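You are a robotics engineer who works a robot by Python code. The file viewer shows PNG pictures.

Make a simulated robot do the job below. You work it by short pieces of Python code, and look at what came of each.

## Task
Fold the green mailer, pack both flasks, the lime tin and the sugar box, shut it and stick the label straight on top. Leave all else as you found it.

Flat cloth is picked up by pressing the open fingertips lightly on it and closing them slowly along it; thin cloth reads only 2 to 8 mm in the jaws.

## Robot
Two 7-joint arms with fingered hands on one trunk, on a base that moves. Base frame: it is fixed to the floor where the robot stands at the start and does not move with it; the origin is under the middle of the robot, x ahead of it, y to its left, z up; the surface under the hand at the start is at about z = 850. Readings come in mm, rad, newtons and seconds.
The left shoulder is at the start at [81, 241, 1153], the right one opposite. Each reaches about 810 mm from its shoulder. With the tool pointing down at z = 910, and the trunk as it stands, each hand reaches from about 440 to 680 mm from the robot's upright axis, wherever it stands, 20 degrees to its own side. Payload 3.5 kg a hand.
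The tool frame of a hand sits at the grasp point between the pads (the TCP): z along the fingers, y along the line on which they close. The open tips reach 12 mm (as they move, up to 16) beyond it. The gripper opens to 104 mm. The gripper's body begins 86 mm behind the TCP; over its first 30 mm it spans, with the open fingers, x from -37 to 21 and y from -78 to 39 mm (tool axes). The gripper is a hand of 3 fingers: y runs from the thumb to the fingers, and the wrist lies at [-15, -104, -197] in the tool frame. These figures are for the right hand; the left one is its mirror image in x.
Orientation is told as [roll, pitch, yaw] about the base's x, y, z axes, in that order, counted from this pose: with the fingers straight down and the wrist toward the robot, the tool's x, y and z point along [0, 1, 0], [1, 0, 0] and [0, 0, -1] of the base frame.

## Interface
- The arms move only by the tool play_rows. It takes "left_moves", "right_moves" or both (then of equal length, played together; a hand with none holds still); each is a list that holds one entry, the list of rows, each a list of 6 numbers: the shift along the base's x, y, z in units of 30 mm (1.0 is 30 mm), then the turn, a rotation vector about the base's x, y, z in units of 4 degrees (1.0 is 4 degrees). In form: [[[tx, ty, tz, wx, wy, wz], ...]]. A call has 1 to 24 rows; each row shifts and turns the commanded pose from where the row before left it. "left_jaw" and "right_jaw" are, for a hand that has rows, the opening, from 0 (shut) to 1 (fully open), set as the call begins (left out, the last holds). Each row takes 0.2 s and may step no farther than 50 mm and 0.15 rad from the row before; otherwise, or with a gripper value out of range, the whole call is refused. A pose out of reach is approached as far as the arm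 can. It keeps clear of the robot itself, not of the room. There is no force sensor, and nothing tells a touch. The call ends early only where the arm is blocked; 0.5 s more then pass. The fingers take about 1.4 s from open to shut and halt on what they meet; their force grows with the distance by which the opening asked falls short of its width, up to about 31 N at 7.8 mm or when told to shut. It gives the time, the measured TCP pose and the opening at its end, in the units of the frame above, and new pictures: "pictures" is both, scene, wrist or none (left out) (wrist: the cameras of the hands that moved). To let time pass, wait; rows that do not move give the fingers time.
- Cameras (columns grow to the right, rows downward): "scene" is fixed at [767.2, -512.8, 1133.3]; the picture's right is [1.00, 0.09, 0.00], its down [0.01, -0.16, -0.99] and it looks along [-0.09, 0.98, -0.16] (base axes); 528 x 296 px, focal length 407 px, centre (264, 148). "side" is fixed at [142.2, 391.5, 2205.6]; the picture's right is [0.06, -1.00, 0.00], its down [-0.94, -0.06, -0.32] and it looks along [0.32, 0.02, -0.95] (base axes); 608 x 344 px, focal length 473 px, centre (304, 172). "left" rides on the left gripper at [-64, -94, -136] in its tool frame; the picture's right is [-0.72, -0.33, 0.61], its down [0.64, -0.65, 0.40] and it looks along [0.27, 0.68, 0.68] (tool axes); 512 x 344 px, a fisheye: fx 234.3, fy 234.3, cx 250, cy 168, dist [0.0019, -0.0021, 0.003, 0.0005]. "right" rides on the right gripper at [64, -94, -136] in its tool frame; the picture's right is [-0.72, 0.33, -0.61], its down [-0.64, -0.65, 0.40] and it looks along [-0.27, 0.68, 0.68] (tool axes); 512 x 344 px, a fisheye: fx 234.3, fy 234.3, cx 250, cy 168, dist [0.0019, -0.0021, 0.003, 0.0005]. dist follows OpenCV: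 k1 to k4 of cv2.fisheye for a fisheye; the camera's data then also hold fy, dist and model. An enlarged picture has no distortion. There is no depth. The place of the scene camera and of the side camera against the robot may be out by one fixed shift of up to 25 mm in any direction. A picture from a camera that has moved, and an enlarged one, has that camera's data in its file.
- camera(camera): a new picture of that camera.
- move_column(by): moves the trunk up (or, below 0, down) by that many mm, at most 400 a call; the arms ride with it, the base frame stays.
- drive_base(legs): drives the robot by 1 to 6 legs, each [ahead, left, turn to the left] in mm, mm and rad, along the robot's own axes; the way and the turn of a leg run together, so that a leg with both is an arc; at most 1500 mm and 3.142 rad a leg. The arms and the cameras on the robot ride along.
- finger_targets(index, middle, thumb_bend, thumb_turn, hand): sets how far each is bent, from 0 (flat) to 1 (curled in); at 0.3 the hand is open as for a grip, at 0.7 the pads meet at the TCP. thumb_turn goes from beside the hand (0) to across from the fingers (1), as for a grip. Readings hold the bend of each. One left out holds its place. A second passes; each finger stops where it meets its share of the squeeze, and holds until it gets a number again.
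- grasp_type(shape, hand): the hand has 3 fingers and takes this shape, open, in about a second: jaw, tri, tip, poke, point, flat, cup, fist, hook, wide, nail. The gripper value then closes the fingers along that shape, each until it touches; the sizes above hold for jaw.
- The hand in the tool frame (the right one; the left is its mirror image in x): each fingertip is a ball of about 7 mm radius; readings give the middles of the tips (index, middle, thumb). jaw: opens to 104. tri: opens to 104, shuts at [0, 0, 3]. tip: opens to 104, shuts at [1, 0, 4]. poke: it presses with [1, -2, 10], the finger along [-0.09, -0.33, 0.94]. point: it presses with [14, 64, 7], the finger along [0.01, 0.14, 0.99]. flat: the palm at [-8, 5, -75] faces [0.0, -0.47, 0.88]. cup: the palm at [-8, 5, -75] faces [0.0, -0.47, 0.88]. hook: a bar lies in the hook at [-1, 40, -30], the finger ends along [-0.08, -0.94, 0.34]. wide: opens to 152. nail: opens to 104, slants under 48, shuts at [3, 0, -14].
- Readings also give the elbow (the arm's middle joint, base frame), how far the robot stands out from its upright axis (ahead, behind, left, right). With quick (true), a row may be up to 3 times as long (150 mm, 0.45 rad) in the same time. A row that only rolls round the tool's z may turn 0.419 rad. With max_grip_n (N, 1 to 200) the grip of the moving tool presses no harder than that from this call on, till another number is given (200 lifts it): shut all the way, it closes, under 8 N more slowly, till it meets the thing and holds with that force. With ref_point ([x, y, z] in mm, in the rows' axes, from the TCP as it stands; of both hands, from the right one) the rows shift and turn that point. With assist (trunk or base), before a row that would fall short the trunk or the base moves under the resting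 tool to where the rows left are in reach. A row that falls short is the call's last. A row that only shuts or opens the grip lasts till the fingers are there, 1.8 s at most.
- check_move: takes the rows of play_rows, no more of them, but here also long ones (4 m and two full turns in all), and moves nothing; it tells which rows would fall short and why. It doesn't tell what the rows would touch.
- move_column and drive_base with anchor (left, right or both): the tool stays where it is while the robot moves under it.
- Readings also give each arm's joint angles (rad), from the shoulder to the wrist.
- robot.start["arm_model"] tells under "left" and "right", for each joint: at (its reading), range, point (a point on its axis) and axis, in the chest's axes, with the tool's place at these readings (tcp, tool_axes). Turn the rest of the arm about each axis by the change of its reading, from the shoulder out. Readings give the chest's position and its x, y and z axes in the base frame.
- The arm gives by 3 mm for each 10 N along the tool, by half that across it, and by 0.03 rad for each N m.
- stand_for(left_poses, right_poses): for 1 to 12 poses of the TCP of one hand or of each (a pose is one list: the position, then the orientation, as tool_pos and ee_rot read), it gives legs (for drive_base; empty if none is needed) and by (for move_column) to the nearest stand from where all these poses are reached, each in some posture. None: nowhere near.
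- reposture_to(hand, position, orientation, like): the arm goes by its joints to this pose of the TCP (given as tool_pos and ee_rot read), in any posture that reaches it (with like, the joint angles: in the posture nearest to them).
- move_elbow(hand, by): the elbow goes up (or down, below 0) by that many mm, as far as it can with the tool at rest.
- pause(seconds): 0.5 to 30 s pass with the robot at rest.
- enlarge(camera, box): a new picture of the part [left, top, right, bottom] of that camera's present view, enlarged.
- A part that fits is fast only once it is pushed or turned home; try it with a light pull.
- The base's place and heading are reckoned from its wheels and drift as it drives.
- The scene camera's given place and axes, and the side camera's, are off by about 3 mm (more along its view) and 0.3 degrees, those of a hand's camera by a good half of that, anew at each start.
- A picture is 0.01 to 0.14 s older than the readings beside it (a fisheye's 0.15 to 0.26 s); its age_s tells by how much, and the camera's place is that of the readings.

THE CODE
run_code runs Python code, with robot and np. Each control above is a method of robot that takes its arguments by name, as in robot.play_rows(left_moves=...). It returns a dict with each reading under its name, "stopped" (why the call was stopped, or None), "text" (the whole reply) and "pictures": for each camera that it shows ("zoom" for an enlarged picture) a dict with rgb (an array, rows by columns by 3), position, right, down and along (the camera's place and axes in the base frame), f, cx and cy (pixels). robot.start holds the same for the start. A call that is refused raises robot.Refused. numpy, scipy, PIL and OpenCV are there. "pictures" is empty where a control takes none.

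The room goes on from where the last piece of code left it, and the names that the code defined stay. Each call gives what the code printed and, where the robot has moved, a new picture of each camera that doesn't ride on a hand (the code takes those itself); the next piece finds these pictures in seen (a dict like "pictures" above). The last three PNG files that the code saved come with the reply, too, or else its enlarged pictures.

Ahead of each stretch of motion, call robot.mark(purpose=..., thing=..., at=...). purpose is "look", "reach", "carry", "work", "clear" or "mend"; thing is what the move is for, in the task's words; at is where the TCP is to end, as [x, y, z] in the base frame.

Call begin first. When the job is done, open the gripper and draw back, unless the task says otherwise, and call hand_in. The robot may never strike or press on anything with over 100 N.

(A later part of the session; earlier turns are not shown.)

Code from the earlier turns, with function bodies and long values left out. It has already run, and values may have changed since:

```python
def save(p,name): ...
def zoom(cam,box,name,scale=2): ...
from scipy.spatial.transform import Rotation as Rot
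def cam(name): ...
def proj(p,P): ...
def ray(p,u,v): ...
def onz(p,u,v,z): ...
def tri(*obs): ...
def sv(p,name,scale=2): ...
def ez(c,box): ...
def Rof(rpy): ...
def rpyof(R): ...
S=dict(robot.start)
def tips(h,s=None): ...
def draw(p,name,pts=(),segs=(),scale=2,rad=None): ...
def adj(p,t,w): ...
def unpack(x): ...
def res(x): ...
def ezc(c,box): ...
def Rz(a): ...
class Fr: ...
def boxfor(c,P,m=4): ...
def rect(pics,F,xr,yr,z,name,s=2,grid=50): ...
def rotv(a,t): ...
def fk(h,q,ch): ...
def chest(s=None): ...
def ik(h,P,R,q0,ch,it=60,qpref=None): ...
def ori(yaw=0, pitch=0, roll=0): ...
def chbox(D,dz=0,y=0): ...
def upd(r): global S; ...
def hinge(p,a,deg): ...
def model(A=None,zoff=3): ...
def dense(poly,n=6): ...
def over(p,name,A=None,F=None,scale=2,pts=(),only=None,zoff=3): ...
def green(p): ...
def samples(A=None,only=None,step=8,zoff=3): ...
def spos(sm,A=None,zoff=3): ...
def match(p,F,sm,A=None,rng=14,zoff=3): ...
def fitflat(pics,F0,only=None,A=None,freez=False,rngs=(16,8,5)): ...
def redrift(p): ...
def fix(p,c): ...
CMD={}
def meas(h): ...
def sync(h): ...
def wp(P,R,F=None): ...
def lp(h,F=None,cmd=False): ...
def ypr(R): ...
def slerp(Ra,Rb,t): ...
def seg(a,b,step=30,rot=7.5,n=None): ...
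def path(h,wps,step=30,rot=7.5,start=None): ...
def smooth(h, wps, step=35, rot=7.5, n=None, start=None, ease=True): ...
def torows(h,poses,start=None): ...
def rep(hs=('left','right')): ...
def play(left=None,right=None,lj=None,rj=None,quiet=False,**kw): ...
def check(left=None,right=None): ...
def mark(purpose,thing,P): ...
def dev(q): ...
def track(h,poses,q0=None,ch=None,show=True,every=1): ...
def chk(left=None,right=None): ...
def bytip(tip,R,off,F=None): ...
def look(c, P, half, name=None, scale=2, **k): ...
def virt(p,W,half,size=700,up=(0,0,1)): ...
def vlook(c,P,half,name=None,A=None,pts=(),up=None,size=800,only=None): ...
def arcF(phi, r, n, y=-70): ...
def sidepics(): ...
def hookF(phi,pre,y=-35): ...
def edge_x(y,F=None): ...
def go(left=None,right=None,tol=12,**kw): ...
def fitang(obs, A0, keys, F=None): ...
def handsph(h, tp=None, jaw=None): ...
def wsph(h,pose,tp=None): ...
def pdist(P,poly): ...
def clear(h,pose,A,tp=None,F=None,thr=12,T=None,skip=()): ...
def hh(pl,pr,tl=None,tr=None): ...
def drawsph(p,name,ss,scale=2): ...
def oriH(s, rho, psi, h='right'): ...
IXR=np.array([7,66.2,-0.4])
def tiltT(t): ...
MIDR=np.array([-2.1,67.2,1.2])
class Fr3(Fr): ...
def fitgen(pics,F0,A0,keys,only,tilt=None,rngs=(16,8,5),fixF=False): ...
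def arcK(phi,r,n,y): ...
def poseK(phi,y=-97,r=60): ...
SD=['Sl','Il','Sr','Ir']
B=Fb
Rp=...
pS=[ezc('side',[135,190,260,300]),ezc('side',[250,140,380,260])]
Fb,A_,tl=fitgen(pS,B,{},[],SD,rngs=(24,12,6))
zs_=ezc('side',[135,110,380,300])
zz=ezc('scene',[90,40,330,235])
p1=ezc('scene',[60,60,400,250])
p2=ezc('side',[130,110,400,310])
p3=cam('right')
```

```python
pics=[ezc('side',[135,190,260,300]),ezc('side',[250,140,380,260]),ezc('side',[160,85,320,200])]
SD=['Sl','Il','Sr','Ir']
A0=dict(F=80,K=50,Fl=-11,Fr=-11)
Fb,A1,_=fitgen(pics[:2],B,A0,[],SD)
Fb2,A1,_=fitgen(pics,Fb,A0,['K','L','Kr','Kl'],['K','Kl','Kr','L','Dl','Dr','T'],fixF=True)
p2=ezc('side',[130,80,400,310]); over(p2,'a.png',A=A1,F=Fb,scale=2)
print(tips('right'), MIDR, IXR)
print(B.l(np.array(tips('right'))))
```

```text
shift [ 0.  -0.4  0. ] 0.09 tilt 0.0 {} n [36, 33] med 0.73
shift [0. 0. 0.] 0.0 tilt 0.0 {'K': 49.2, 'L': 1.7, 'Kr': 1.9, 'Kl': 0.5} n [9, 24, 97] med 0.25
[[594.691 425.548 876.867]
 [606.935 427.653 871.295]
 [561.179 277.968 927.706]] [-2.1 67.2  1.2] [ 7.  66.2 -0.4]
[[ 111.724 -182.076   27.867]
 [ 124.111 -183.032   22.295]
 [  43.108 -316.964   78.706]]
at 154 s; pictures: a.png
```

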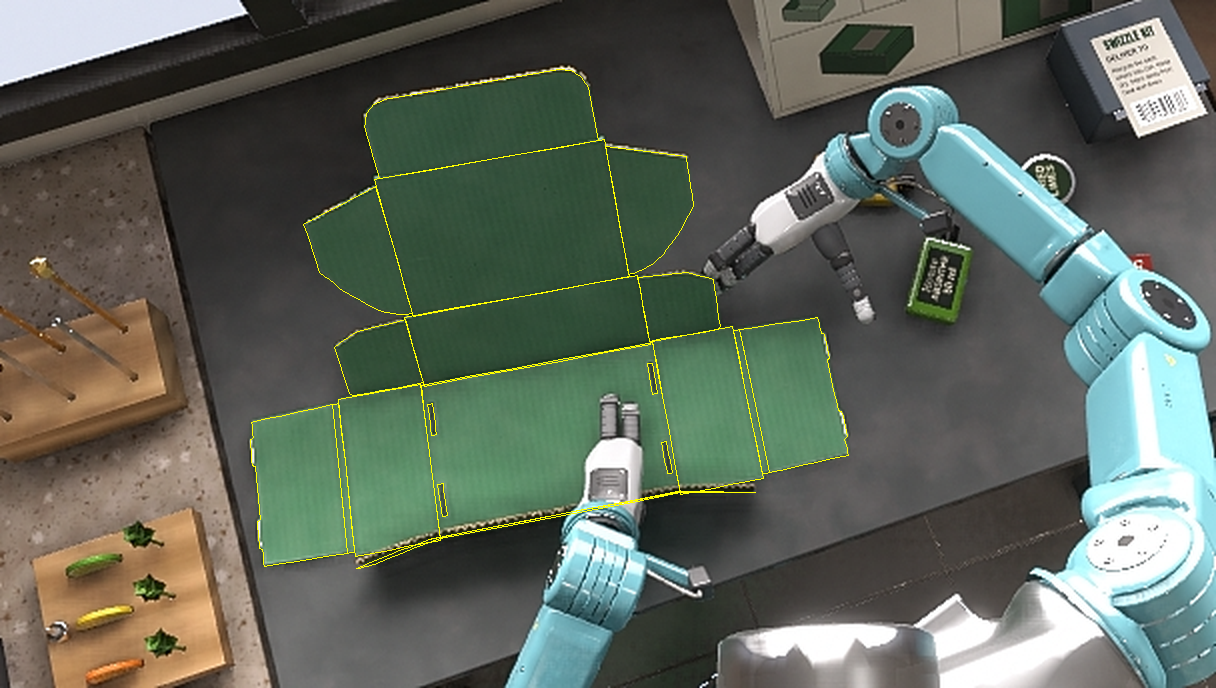

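```python
B=Fb
ch=chest()
print('chest',B.l(ch[1]).round(0))
_,_,pts,_=fk('left',np.array(S['left_joint angles']),ch); print(B.l(pts).round(0))
def tl(P,R,ch=ch,h='left',q0=None):
    p=wp(P,R); q,e,er,pts=ik(h,p[0],p[1],S[h+'_joint angles'] if q0 is None else q0,ch,it=80)
    return q.round(2),round(e),round(er,2),B.l(pts[3]).round(0),B.l(pts[5]).round(0)
for y in (0,40,75):
  for pit,rol in((0,0),(12,0),(12,30),(12,-30),(25,0)):
    print('pinch',y,pit,rol,tl([76,y,285],ori(0,pit,rol)))
for K in (50,55,60,65):
    c,s=np.cos(np.radians(K)),np.sin(np.radians(K))
    for pit in (-15,0,15):
        R=ori(0,pit,0); tip=np.array([76.5+285*c+12*s,40,285*s-12*c]); P=tip-R@np.array([2,59,3])
        print('hook',K,pit,P.round(0),tl(P,R))
```

```text
chest [-393. -202.  389.]
[[-446.  -35.  387.]
 [-474.   26.  387.]
 [-455.   58.  305.]
 [-387.  119.  112.]
 [-306.   73.  123.]
 [-168.  -33.  197.]
 [-136.  -38.  153.]]
pinch 0 0 0 (array([ 1.26, -0.05, -0.62,  1.55,  0.5 , -1.85,  0.42]), 0, np.float64(0.0), array([-202.,  115.,  287.]), array([-28.,  15., 482.]))
pinch 0 12 0 (array([ 1.12,  0.01, -0.62,  1.77,  0.39, -1.73,  0.44]), 0, np.float64(0.0), array([-222.,  124.,  250.]), array([-67.,  15., 456.]))
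pinch 0 12 30 (array([ 1.22, -0.06, -0.89,  1.72,  0.09, -1.85,  0.25]), 0, np.float64(0.0), array([-204.,  103.,  271.]), array([-67., -72., 441.]))
pinch 0 12 -30 (array([ 0.99,  0.07, -0.4 ,  1.76,  0.7 , -1.54,  0.58]), 0, np.float64(0.0), array([-249.,  137.,  216.]), array([-67.,  99., 426.]))
pinch 0 25 0 (array([ 0.98,  0.07, -0.64,  1.95,  0.25, -1.55,  0.46]), 0, np.float64(0.0), array([-250.,  131.,  212.]), array([-102.,   15.,  420.]))
pinch 40 0 0 (array([ 1.26,  0.04, -0.59,  1.54,  0.56, -1.82,  0.37]), 0, np.float64(0.0), array([-211.,  140.,  287.]), array([-28.,  55., 482.]))
pinch 40 12 0 (array([ 1.13,  0.09, -0.57,  1.77,  0.46, -1.7 ,  0.39]), 0, np.float64(0.0), array([-233.,  149.,  251.]), array([-67.,  55., 456.]))
pinch 40 12 30 (array([ 1.21,  0.04, -0.85,  1.76,  0.14, -1.81,  0.22]), 0, np.float64(0.0), array([-215.,  131.,  269.]), array([-67., -32., 441.]))
pinch 40 12 -30 (array([ 1.  ,  0.14, -0.35,  1.71,  0.79, -1.52,  0.52]), 0, np.float64(0.0), array([-258.,  160.,  222.]), array([-67., 139., 426.]))
pinch 40 25 0 (array([ 0.98,  0.16, -0.58,  1.95,  0.34, -1.51,  0.41]), 0, np.float64(0.0), array([-262.,  156.,  214.]), array([-102.,   55.,  420.]))
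pinch 75 0 0 (array([ 1.26,  0.11, -0.56,  1.52,  0.61, -1.79,  0.31]), 0, np.float64(0.0), array([-220.,  159.,  290.]), array([-28.,  90., 482.]))
pinch 75 12 0 (array([ 1.13,  0.17, -0.54,  1.75,  0.53, -1.66,  0.34]), 0, np.float64(0.0), array([-243.,  169.,  253.]), array([-67.,  90., 456.]))
pinch 75 12 30 (array([ 1.2 ,  0.12, -0.81,  1.78,  0.19, -1.77,  0.18]), 0, np.float64(0.0), array([-226.,  154.,  268.]), array([-67.,   3., 441.]))
pinch 75 12 -30 (array([ 1.02,  0.21, -0.32,  1.66,  0.86, -1.5 ,  0.46]), 0, np.float64(0.0), array([-266.,  179.,  228.]), array([-67., 174., 426.]))
pinch 75 25 0 (array([ 0.98,  0.23, -0.53,  1.93,  0.42, -1.46,  0.36]), 0, np.float64(0.0), array([-274.,  177.,  216.]), array([-102.,   90.,  420.]))
hook 50 -15 [213.  38. 229.] (array([ 1.56,  0.28, -1.42,  1.43,  1.16, -1.42,  0.71]), 177, np.float64(0.06), array([-227.,  199.,  357.]), array([  2.,  39., 380.]))
hook 50 0 [210.  38. 214.] (array([ 1.55, -0.27, -0.62,  0.41,  0.55, -1.14,  0.08]), 0, np.float64(0.0), array([-172.,   57.,  374.]), array([105.,  53., 411.]))
hook 50 15 [211.  38. 198.] (array([ 1.21, -0.09, -0.65,  1.02,  0.38, -1.09,  0.24]), 0, np.float64(0.0), array([-203.,  100.,  274.]), array([ 59.,  53., 362.]))
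hook 55 -15 [194.  38. 245.] (array([ 1.85, -0.38, -1.05,  0.05,  1.14, -1.2 , -0.14]), 41, np.float64(0.22), array([-177.,   11.,  448.]), array([100.,  34., 486.]))
hook 55 0 [191.  38. 230.] (array([ 1.44, -0.18, -0.62,  0.74,  0.51, -1.32,  0.16]), 0, np.float64(0.0), array([-179.,   82.,  343.]), array([ 86.,  53., 427.]))
hook 55 15 [192.  38. 214.] (array([ 1.18, -0.05, -0.64,  1.18,  0.38, -1.2 ,  0.27]), 0, np.float64(0.0), array([-210.,  110.,  264.]), array([ 40.,  53., 378.]))
hook 60 -15 [173.  38. 259.] (array([ 1.64, -0.15, -0.93,  0.6 ,  0.88, -1.5 ,  0.21]), 29, np.float64(0.03), array([-176.,   85.,  395.]), array([ 92.,  50., 467.]))
hook 60 0 [170.  38. 244.] (array([ 1.39, -0.12, -0.62,  0.95,  0.5 , -1.45,  0.21]), 0, np.float64(0.0), array([-185.,   97.,  325.]), array([ 66.,  53., 441.]))
hook 60 15 [172.  38. 228.] (array([ 1.15, -0.01, -0.64,  1.32,  0.38, -1.29,  0.3 ]), 0, np.float64(0.0), array([-216.,  119.,  257.]), array([ 20.,  53., 392.]))
hook 65 -15 [152.  38. 271.] (array([ 1.8 , -0.3 , -0.88,  0.2 ,  0.93, -1.42,  0.04]), 1, np.float64(0.0), array([-175.,   40.,  440.]), array([100.,  53., 489.]))
hook 65 0 [149.  38. 256.] (array([ 1.35, -0.08, -0.61,  1.12,  0.51, -1.55,  0.25]), 0, np.float64(0.0), array([-192.,  109.,  313.]), array([ 44.,  53., 453.]))
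hook 65 15 [150.  38. 241.] (array([ 1.12,  0.02, -0.63,  1.45,  0.38, -1.38,  0.32]), 0, np.float64(0.0), array([-223.,  127.,  250.]), array([ -2.,  53., 404.]))
at 154 s; pictures: none, as the robot has not moved
```

```python
A=dict(F=78,K=49.2,L=1.7,Fl=-11,Fr=-11)
P0,R0=lp('left',cmd=True)
wps=[wp(P0+[-3,0,45],ori(-8,0,0)),wp([-62,-58,105],ori(-7,2,0)),wp([40,-52,215],ori(-3,6,0)),wp([135,-50,275],ori(0,8,0))]
pl=smooth('left',wps,step=42)
for p in pl: print(B.l(p[0]).round(0),clear('left',p,A,thr=20))
print(chk(pl))
mark('reach','lid of the green mailer',wp([215,-50,235],ori())[0])
go(pl)
pics=[ezc('side',[135,190,260,300]),ezc('side',[250,140,380,260]),ezc('side',[160,85,320,200])]
Fb,A1,_=fitgen(pics[:2],B,A,[],SD)
Fb2,A1,_=fitgen(pics,Fb,A,['K'],['K','Kl','Kr','L','Dl','Dr','T'],fixF=True,rngs=(30,16,8,5))
p2=ezc('side',[130,80,400,310]); over(p2,'a.png',A=A1,F=Fb,scale=2)
over(cam('left'),'b.png',A=A1,F=Fb)
```

```text
[-75. -61.  18.] {'base': (19, (11, 82, -13))}
[-74. -61.  56.] {}
[-66. -59.  93.] {}
[-53. -57. 124.] {}
[-31. -55. 154.] {}
[ -2. -54. 180.] {}
[ 28. -52. 205.] {}
[ 57. -51. 228.] {}
[ 87. -51. 249.] {}
[120. -50. 267.] {}
[135. -50. 275.] {}
every row is in reach
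left pos [139.1 -47.5 273.6] ypr [0.1 7.8 0.1] meas-cmd [ 4.1  2.5 -1.4] 0.2 w 151.8 q [ 1.43 -0.03 -0.96  1.34  0.62 -1.47  0.64] elb [-190.  116.  326.]
shift [ 0.4 -0.   0. ] -0.12 tilt 0.0 {} n [29, 35] med 0.68
shift [0. 0. 0.] 0.0 tilt 0.0 {'K': 49.4} n [9, 24, 95] med 0.29
at 156 s; pictures: scene, side, a.png, b.png
```

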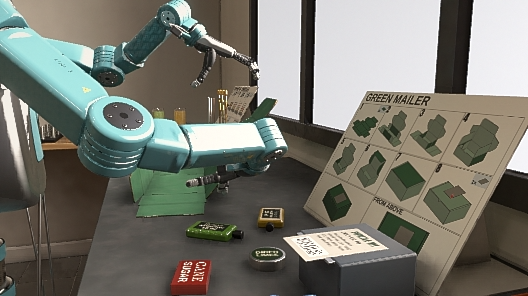

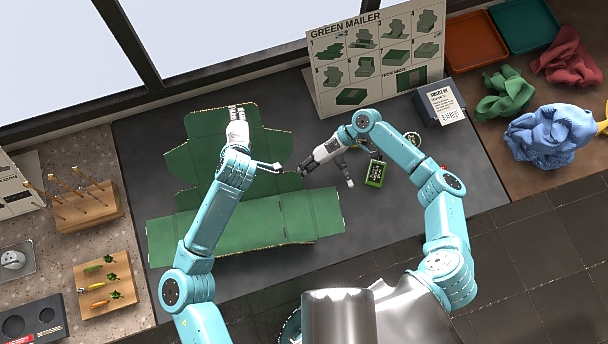

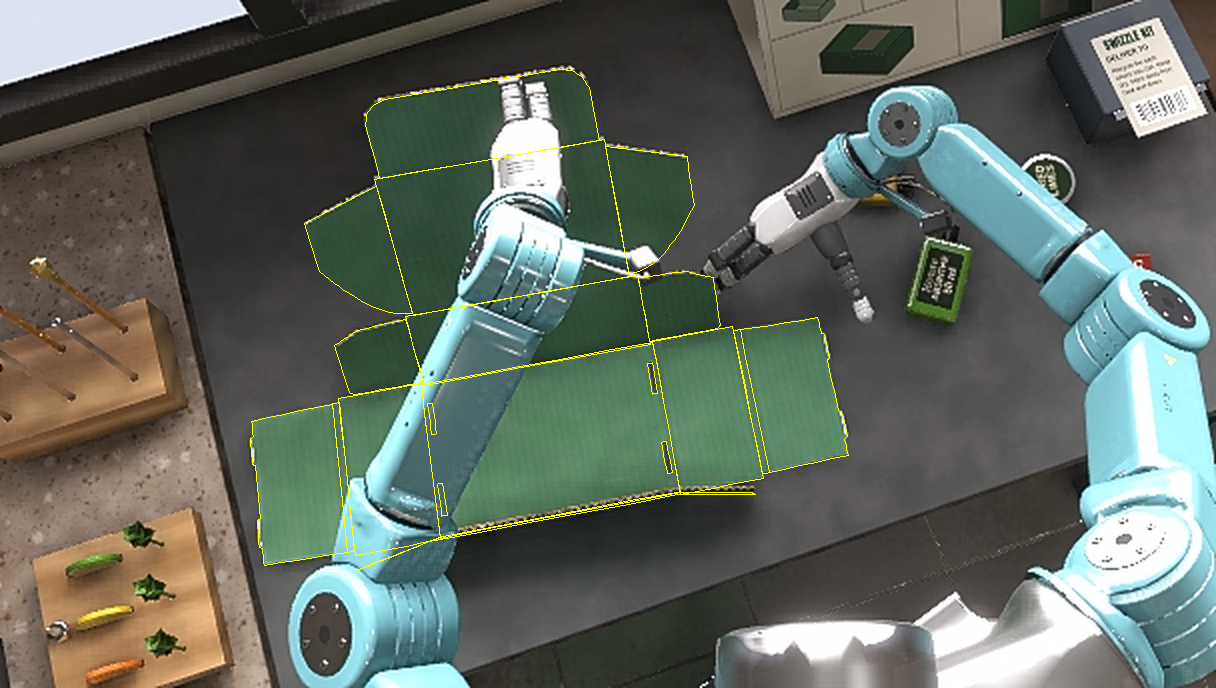

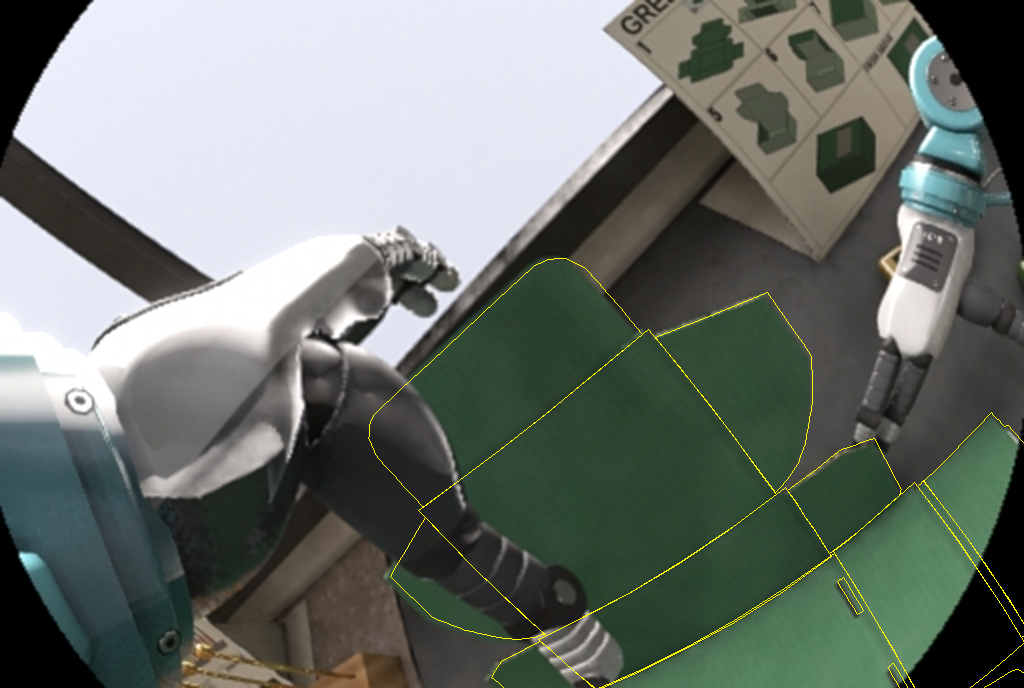

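```python
off=np.array([2.5,64,0.]);bias=np.array([3,2,-1.])
def edgeK(K): return np.array([76.5+305.4*np.cos(np.radians(K+1.2)),-50,1.5+305.4*np.sin(np.radians(K+1.2))])
w1=[bytip(np.array([280,-50,266])-bias,ori(0,8,0),off),bytip(np.array([291,-50,240])-bias,ori(0,8,0),off),bytip(np.array([288,-50,209])-bias,ori(0,8,0),off)]
pl=smooth('left',w1,step=26)
w2=[]
for K in (55,62,70,79):
    t=(K-49)/30
    w2.append(bytip(edgeK(K)+[14-2*t,0,-29-3*t]-bias,ori(0,8-5*t,-12*t),off))
pl2=smooth('left',w2,step=24,start=pl[-1])
tp=np.array([[6,64,0],[-11,64,1],[0,-65,-1.]])
for p in pl+pl2: print(B.l(p[0]).round(0),clear('left',(p[0]+B.R@bias,p[1]),A,tp=tp,thr=15))
print(chk(pl+pl2))
```

```text
[156. -51. 274.] {}
[182. -53. 271.] {}
[202. -54. 265.] {}
[216. -55. 256.] {}
[225. -55. 234.] {'T': (10, (-6, 60, -10))}
[224. -55. 212.] {'T': (-2, (-7, 56, -20))}
[222. -54. 201.] {'T': (-10, (-8, 52, -30))}
[210. -55. 209.] {'T': (-10, (11, 61, -20))}
[193. -55. 219.] {'T': (-9, (11, 64, 1))}
[176. -55. 230.] {'T': (11, (11, 64, 1))}
[158. -55. 240.] {}
[140. -55. 248.] {}
[121. -55. 256.] {}
[102. -55. 262.] {}
[ 82. -55. 267.] {}
[ 74. -55. 269.] {}
every row is in reach
at 156 s; pictures: scene, side
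```

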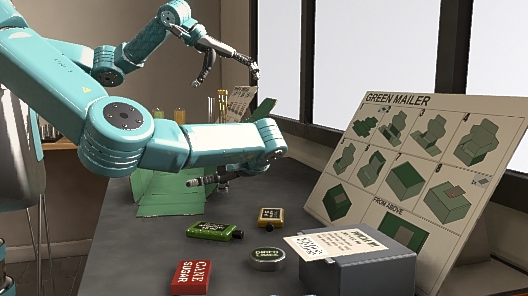

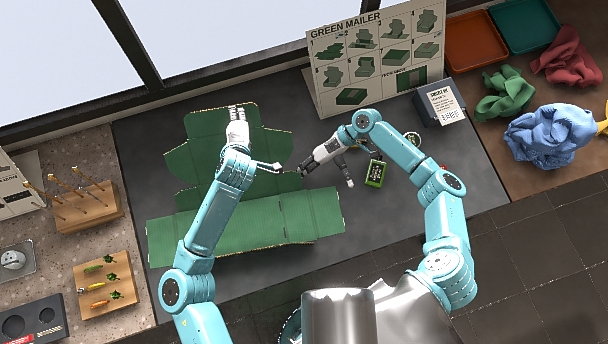

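```python
w1=[bytip(np.array([278,-50,266])-bias,ori(0,8,0),off),bytip(np.array([296,-50,240])-bias,ori(0,8,0),off),bytip(np.array([298,-50,214])-bias,ori(0,7,0),off)]
pl=smooth('left',w1,step=28)
w2=[]
for K,d,pit in ((54,23,6),(61,21,4),(70,21,2),(79,24,2)):
    t=(K-49)/30;sl=np.radians(21+pit)
    w2.append(bytip(edgeK(K)+[8/np.cos(sl)+d*np.tan(sl),0,-d]-bias,ori(0,pit,-12*t),off))
w2[-1]=wp([72.5,-52,277],ori(0,2,-12))
pl2=smooth('left',w2,step=24,start=pl[-1])
for p in pl+pl2: print(B.l(p[0]).round(0),clear('left',(p[0]+B.R@bias,p[1]),A,tp=tp,thr=15))
print(chk(pl+pl2))
go(pl,lj=0.75)
print(B.l(tips('left')).round(1))
z=look('left',[270,-50,237],70,'a.png',A=A)
z=look('scene',[270,-50,237],90,'b.png',A=A)
```

```text
[154. -51. 274.] {}
[177. -53. 271.] {}
[197. -54. 265.] {}
[214. -55. 257.] {}
[228. -55. 239.] {'T': (15, (11, 64, 1))}
[231. -55. 218.] {'T': (7, (-7, 56, -20))}
[231. -55. 207.] {'T': (2, (-8, 52, -30))}
[218. -55. 215.] {'T': (-5, (-7, 56, -20))}
[200. -55. 227.] {'T': (-10, (-6, 64, 0))}
[183. -55. 240.] {'T': (10, (11, 64, 1))}
[164. -55. 251.] {}
[145. -55. 262.] {}
[125. -55. 269.] {}
[104. -54. 274.] {}
[ 82. -53. 277.] {}
[ 72. -52. 277.] {}
every row is in reach
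left pos [232.4 -54.9 206.9] ypr [0.  7.3 0.2] meas-cmd [ 0.9 -0.4 -0.3] 0.4 w 113.3 q [ 1.61 -0.37 -1.23  0.39  0.93 -0.92  0.38] elb [-169.   15.  379.]
[[294.5 -60.8 215.7]
 [296.  -43.6 214.1]
 [168.  -54.8 199.9]]
at 159 s; pictures: scene, side, a.png, b.png
```

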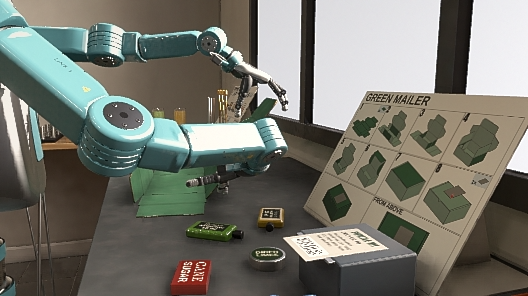

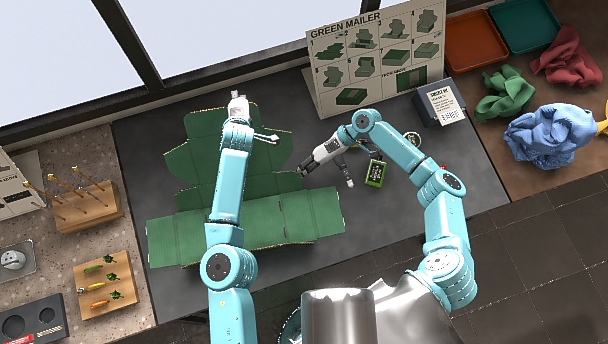

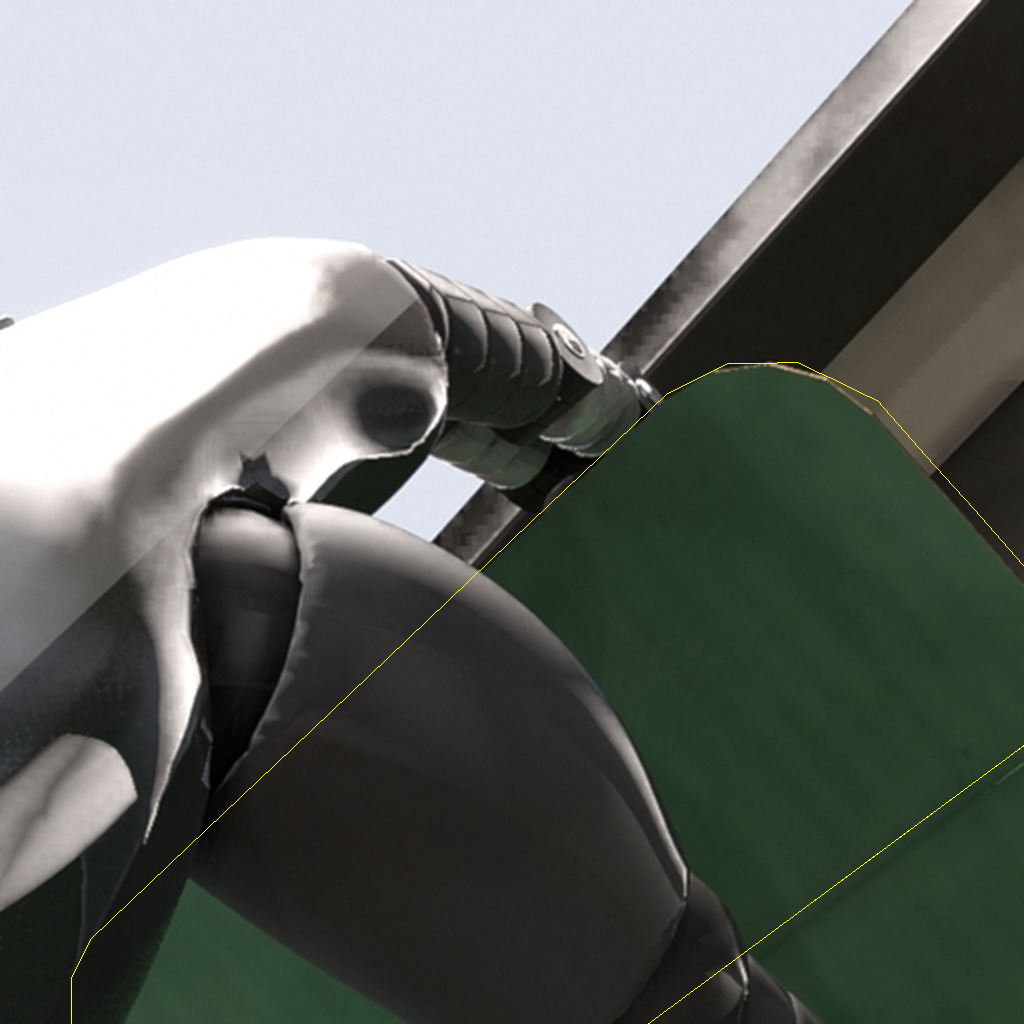

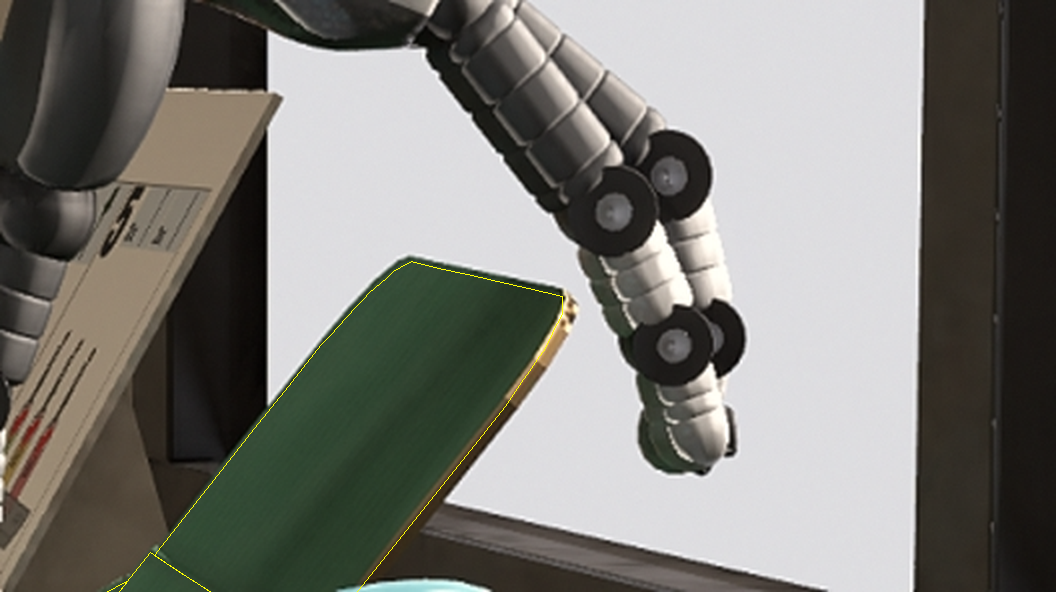

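```python
mark('work','back wall and lid of the green mailer',pl2[-1][0])
pl2=[(p[0]+B.R@np.array([0,0,-3.]),p[1]) for p in pl2]
go(pl2)
print(B.l(tips('left')).round(1))
A=dict(F=75,K=79,L=1.7,Fl=-11,Fr=-11)
over(ezc('scene',[110,60,330,230]),'a.png',A=A)
over(ezc('side',[130,110,400,310]),'b.png',A=A)
```

```text
left pos [ 73.6 -52.5 274.1] ypr [  0.2   2.3 -11.7] meas-cmd [ 1.1 -0.5  0.1] 0.4 w 112.4 q [ 1.73  0.29 -1.4   1.63  1.18 -1.2   1.04] elb [-226.  199.  405.]
[[136.3 -57.4 278.5]
 [137.6 -40.9 273.3]
 [  8.8 -52.9 272.8]]
at 161 s; pictures: scene, side, a.png, b.png
```

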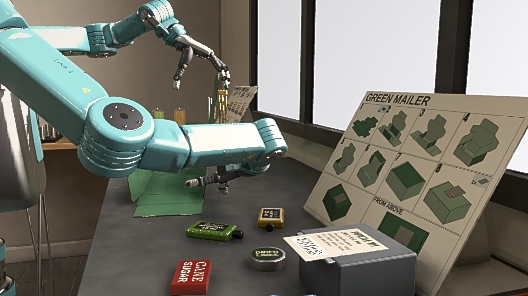

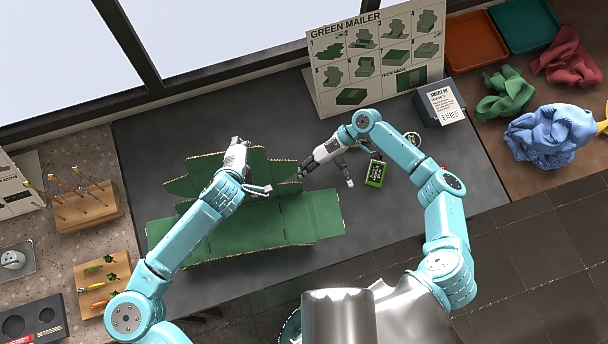

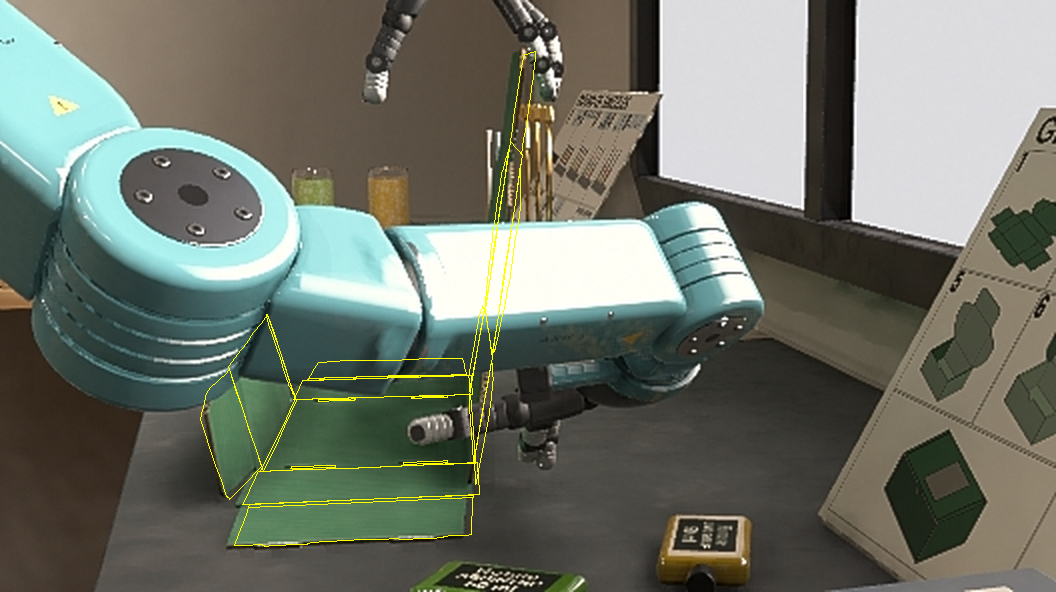

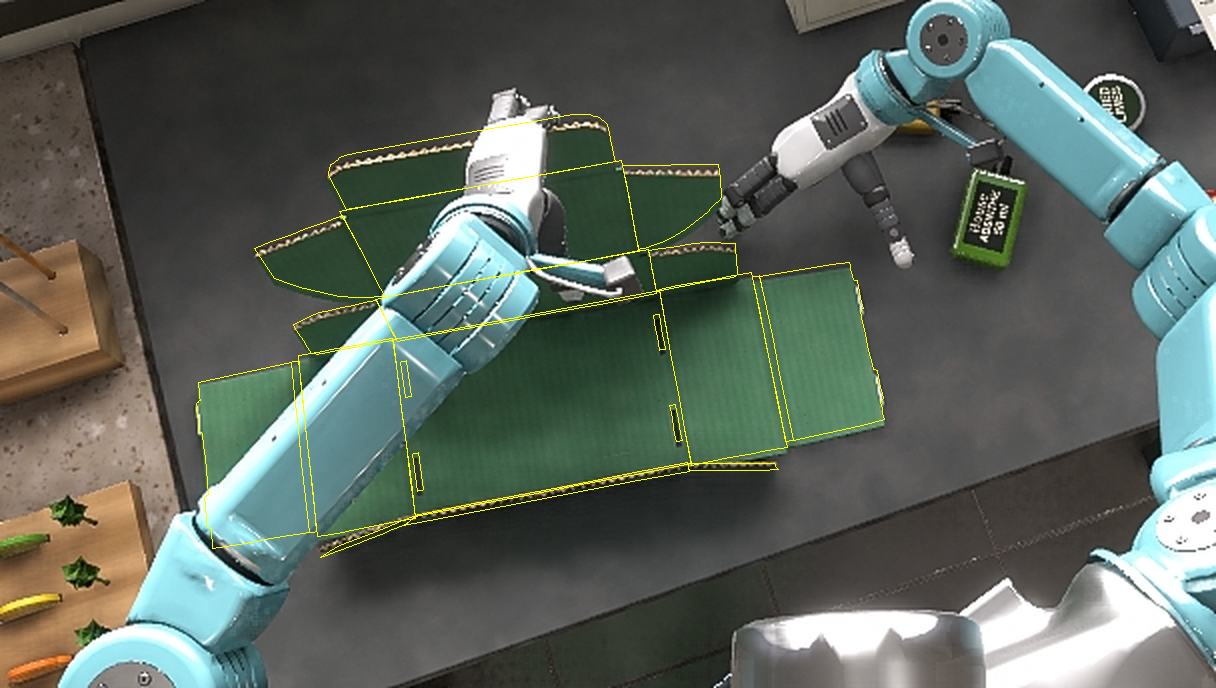

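```python
go([CMD['left']],lj=0.0)
print(B.l(tips('left')).round(1),S['left_fingertips'])
P,R=CMD['left']
go([(P+[0,0,-3.],R),(P+[0,0,-6.],R)])
print(B.l(tips('left')).round(1),S['left_fingertips'])
A=dict(F=75,K=89,L=1.7,Fl=-11,Fr=-11)
pics=[ezc('side',[135,190,260,300]),ezc('side',[250,140,380,260]),ezc('scene',[110,130,250,230])]
Fb,A1,_=fitgen(pics,B,A,[],SD)
over(ezc('scene',[110,60,330,230]),'a.png',A=A,F=Fb)
over(ezc('side',[130,110,400,310]),'b.png',A=A,F=Fb)
```

```text
left pos [ 74.  -52.6 273.9] ypr [  0.1   2.2 -11.6] meas-cmd [ 1.5 -0.6 -0.1] 0.5 w 7.0 q [ 1.73  0.29 -1.4   1.62  1.18 -1.2   1.04] elb [-226.  199.  405.]
[[ 81.7 -57.3 275.2]
 [ 70.3 -42.3 268.6]
 [ 67.5 -57.8 274.6]] [[-4.9, 7.7, 0.0], [11.2, -3.8, 3.0], [-5.2, -6.5, 0.1]]
left pos [ 74.7 -53.  266.4] ypr [  0.1   2.2 -11.7] meas-cmd [ 2.2 -1.  -1.6] 0.4 w 7.0 q [ 1.72  0.29 -1.4   1.63  1.17 -1.2   1.04] elb [-225.  203.  403.]
[[ 81.  -57.5 267.9]
 [ 69.7 -43.  262.1]
 [ 67.2 -57.9 266.5]] [[-4.7, 6.3, -0.3], [10.7, -5.1, 2.0], [-4.8, -7.6, 0.6]]
shift [ 27.9 -14.    0. ] -6.88 tilt 0.0 {} n [0, 3, 12] med 0.34
at 167 s; pictures: scene, side, a.png, b.png
```

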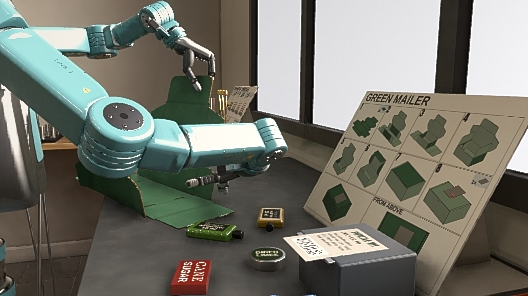

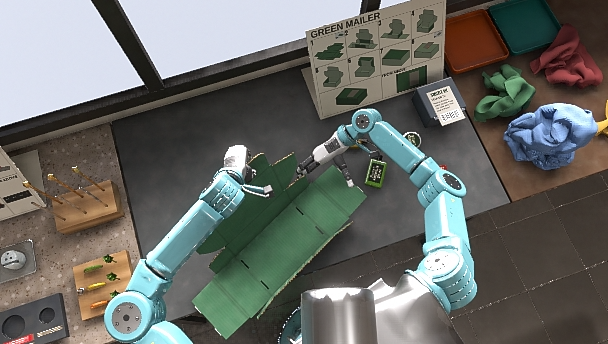

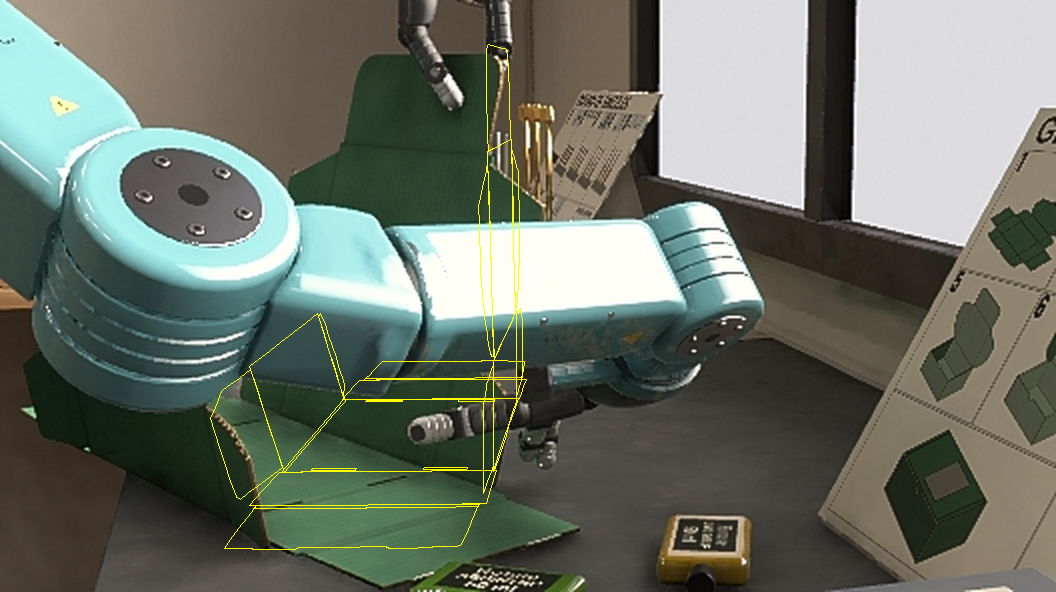

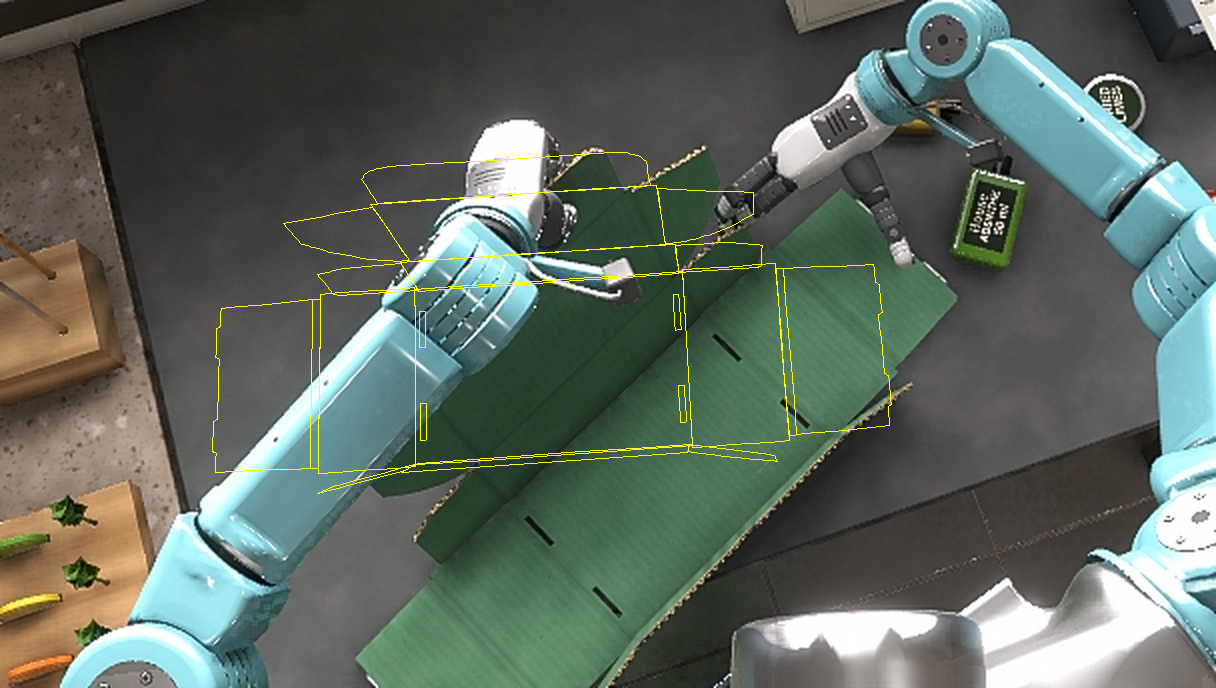

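```python
p=ezc('side',[170,130,400,344]); sv(p,'a.png'); print(p['rgb'].shape)
pz=p
z=look('left',[74,-52,275],60,'b.png')
z=look('scene',[74,-52,275],70,'c.png')
```

```text
(344, 608, 3)
at 167 s; pictures: a.png, b.png, c.png
```

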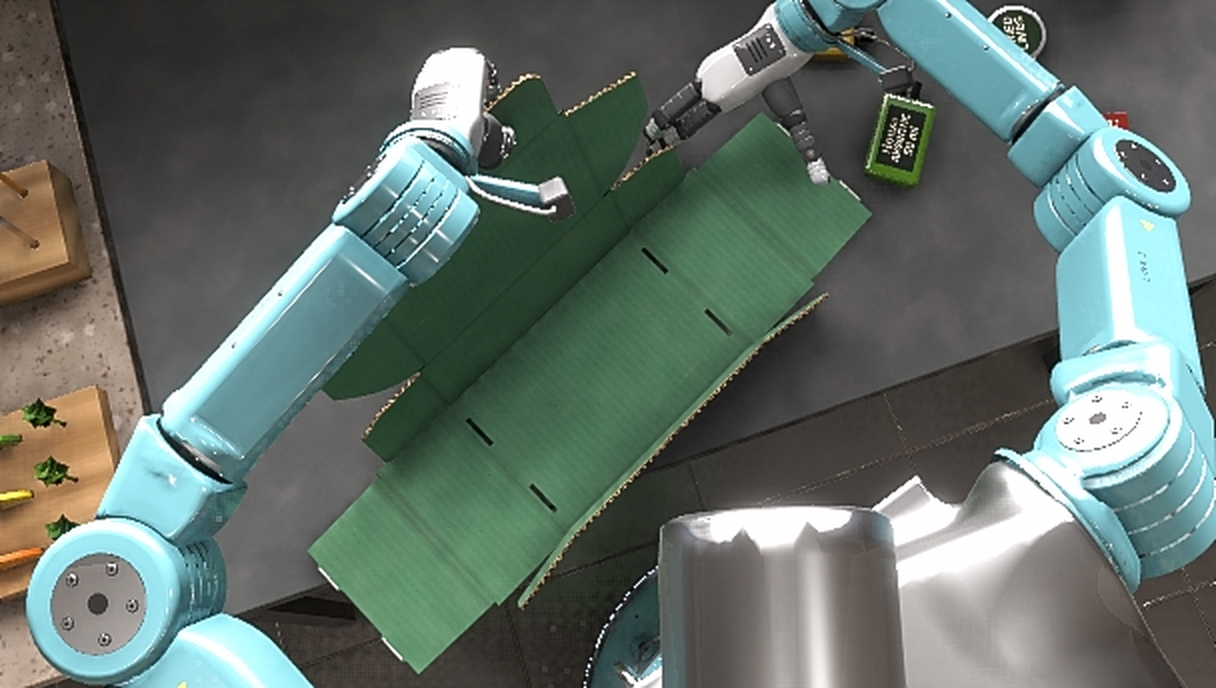

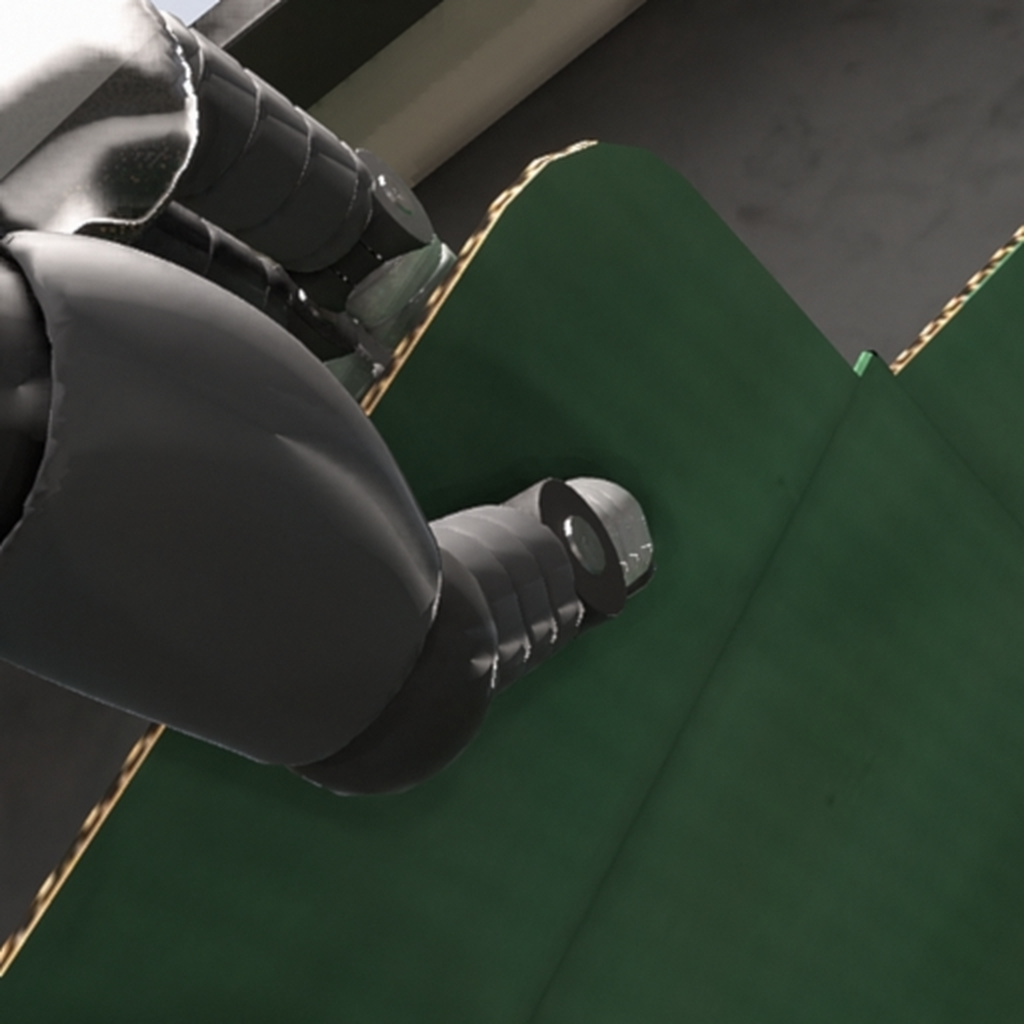

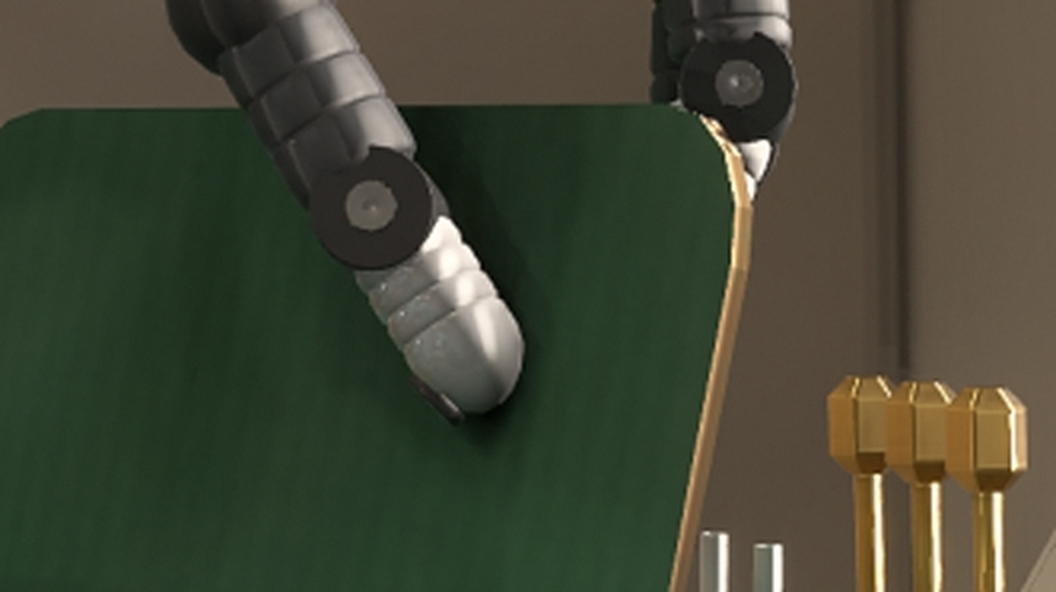

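```python
Bold=B
cL1=onz(pz,308/2,552/2,852);cL2=onz(pz,417/2,674/2,852);cR1=onz(pz,762/2,113/2,852);cR2=onz(pz,872/2,210/2,852)
C=np.array([cL1,cL2,cR1,cR2]);print(B.l(C).round(0))
d=(C[0]+C[1]-C[2]-C[3]);th=np.arctan2(d[1],d[0])-np.pi/2
Fn=Fr([*C.mean(0)[:2],B.o[2]],th)
A=dict(F=75,K=80,L=1.7,Fl=-11,Fr=-11)
pics=[ezc('side',[180,240,300,344]),ezc('side',[270,150,380,250]),ezc('scene',[110,130,250,240])]
Fn,_,_=fitgen(pics,Fn,A,[],SD)
print('rel old',B.l(Fn.o).round(1),np.degrees(Fn.th-B.th))
pp=[ezc('side',[190,130,330,290]),ezc('scene',[130,60,260,200]),cam('left')]
_,A1,_=fitgen(pp,Fn,A,['K','L','T'],['K','Kl','Kr','L','Dl','Dr','T'],fixF=True,rngs=(40,24,16,8,5))
over(pz,'a.png',A=A1,F=Fn);over(ezc('scene',[60,60,330,240]),'b.png',A=A1,F=Fn);over(pp[2],'c.png',A=A1,F=Fn)
print('L tips',Fn.l(tips('left')).round(1));print('R tips',Fn.l(tips('right')).round(1))
```

```text
[[-181.  178.    3.]
 [-297.   99.    3.]
 [ 138. -290.    3.]
 [  25. -371.    3.]]
shift [-1.4  1.7  0. ] -0.02 tilt 0.0 {} n [35, 31, 33] med 0.73
rel old [-81.  -95.6   0. ] 34.371287871651
shift [0. 0. 0.] 0.0 tilt 0.0 {'K': 73.2, 'L': 22.9, 'T': -91.4} n [27, 12, 17] med 0.42
L tips [[155.2 -60.  267.9]
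 [154.1 -41.6 262.1]
 [143.6 -52.5 266.5]]
R tips [[ 110.1 -178.3   27.5]
 [ 119.6 -186.9   21.5]
 [ -22.  -252.6   78.7]]
at 167 s; pictures: a.png, b.png, c.png
```

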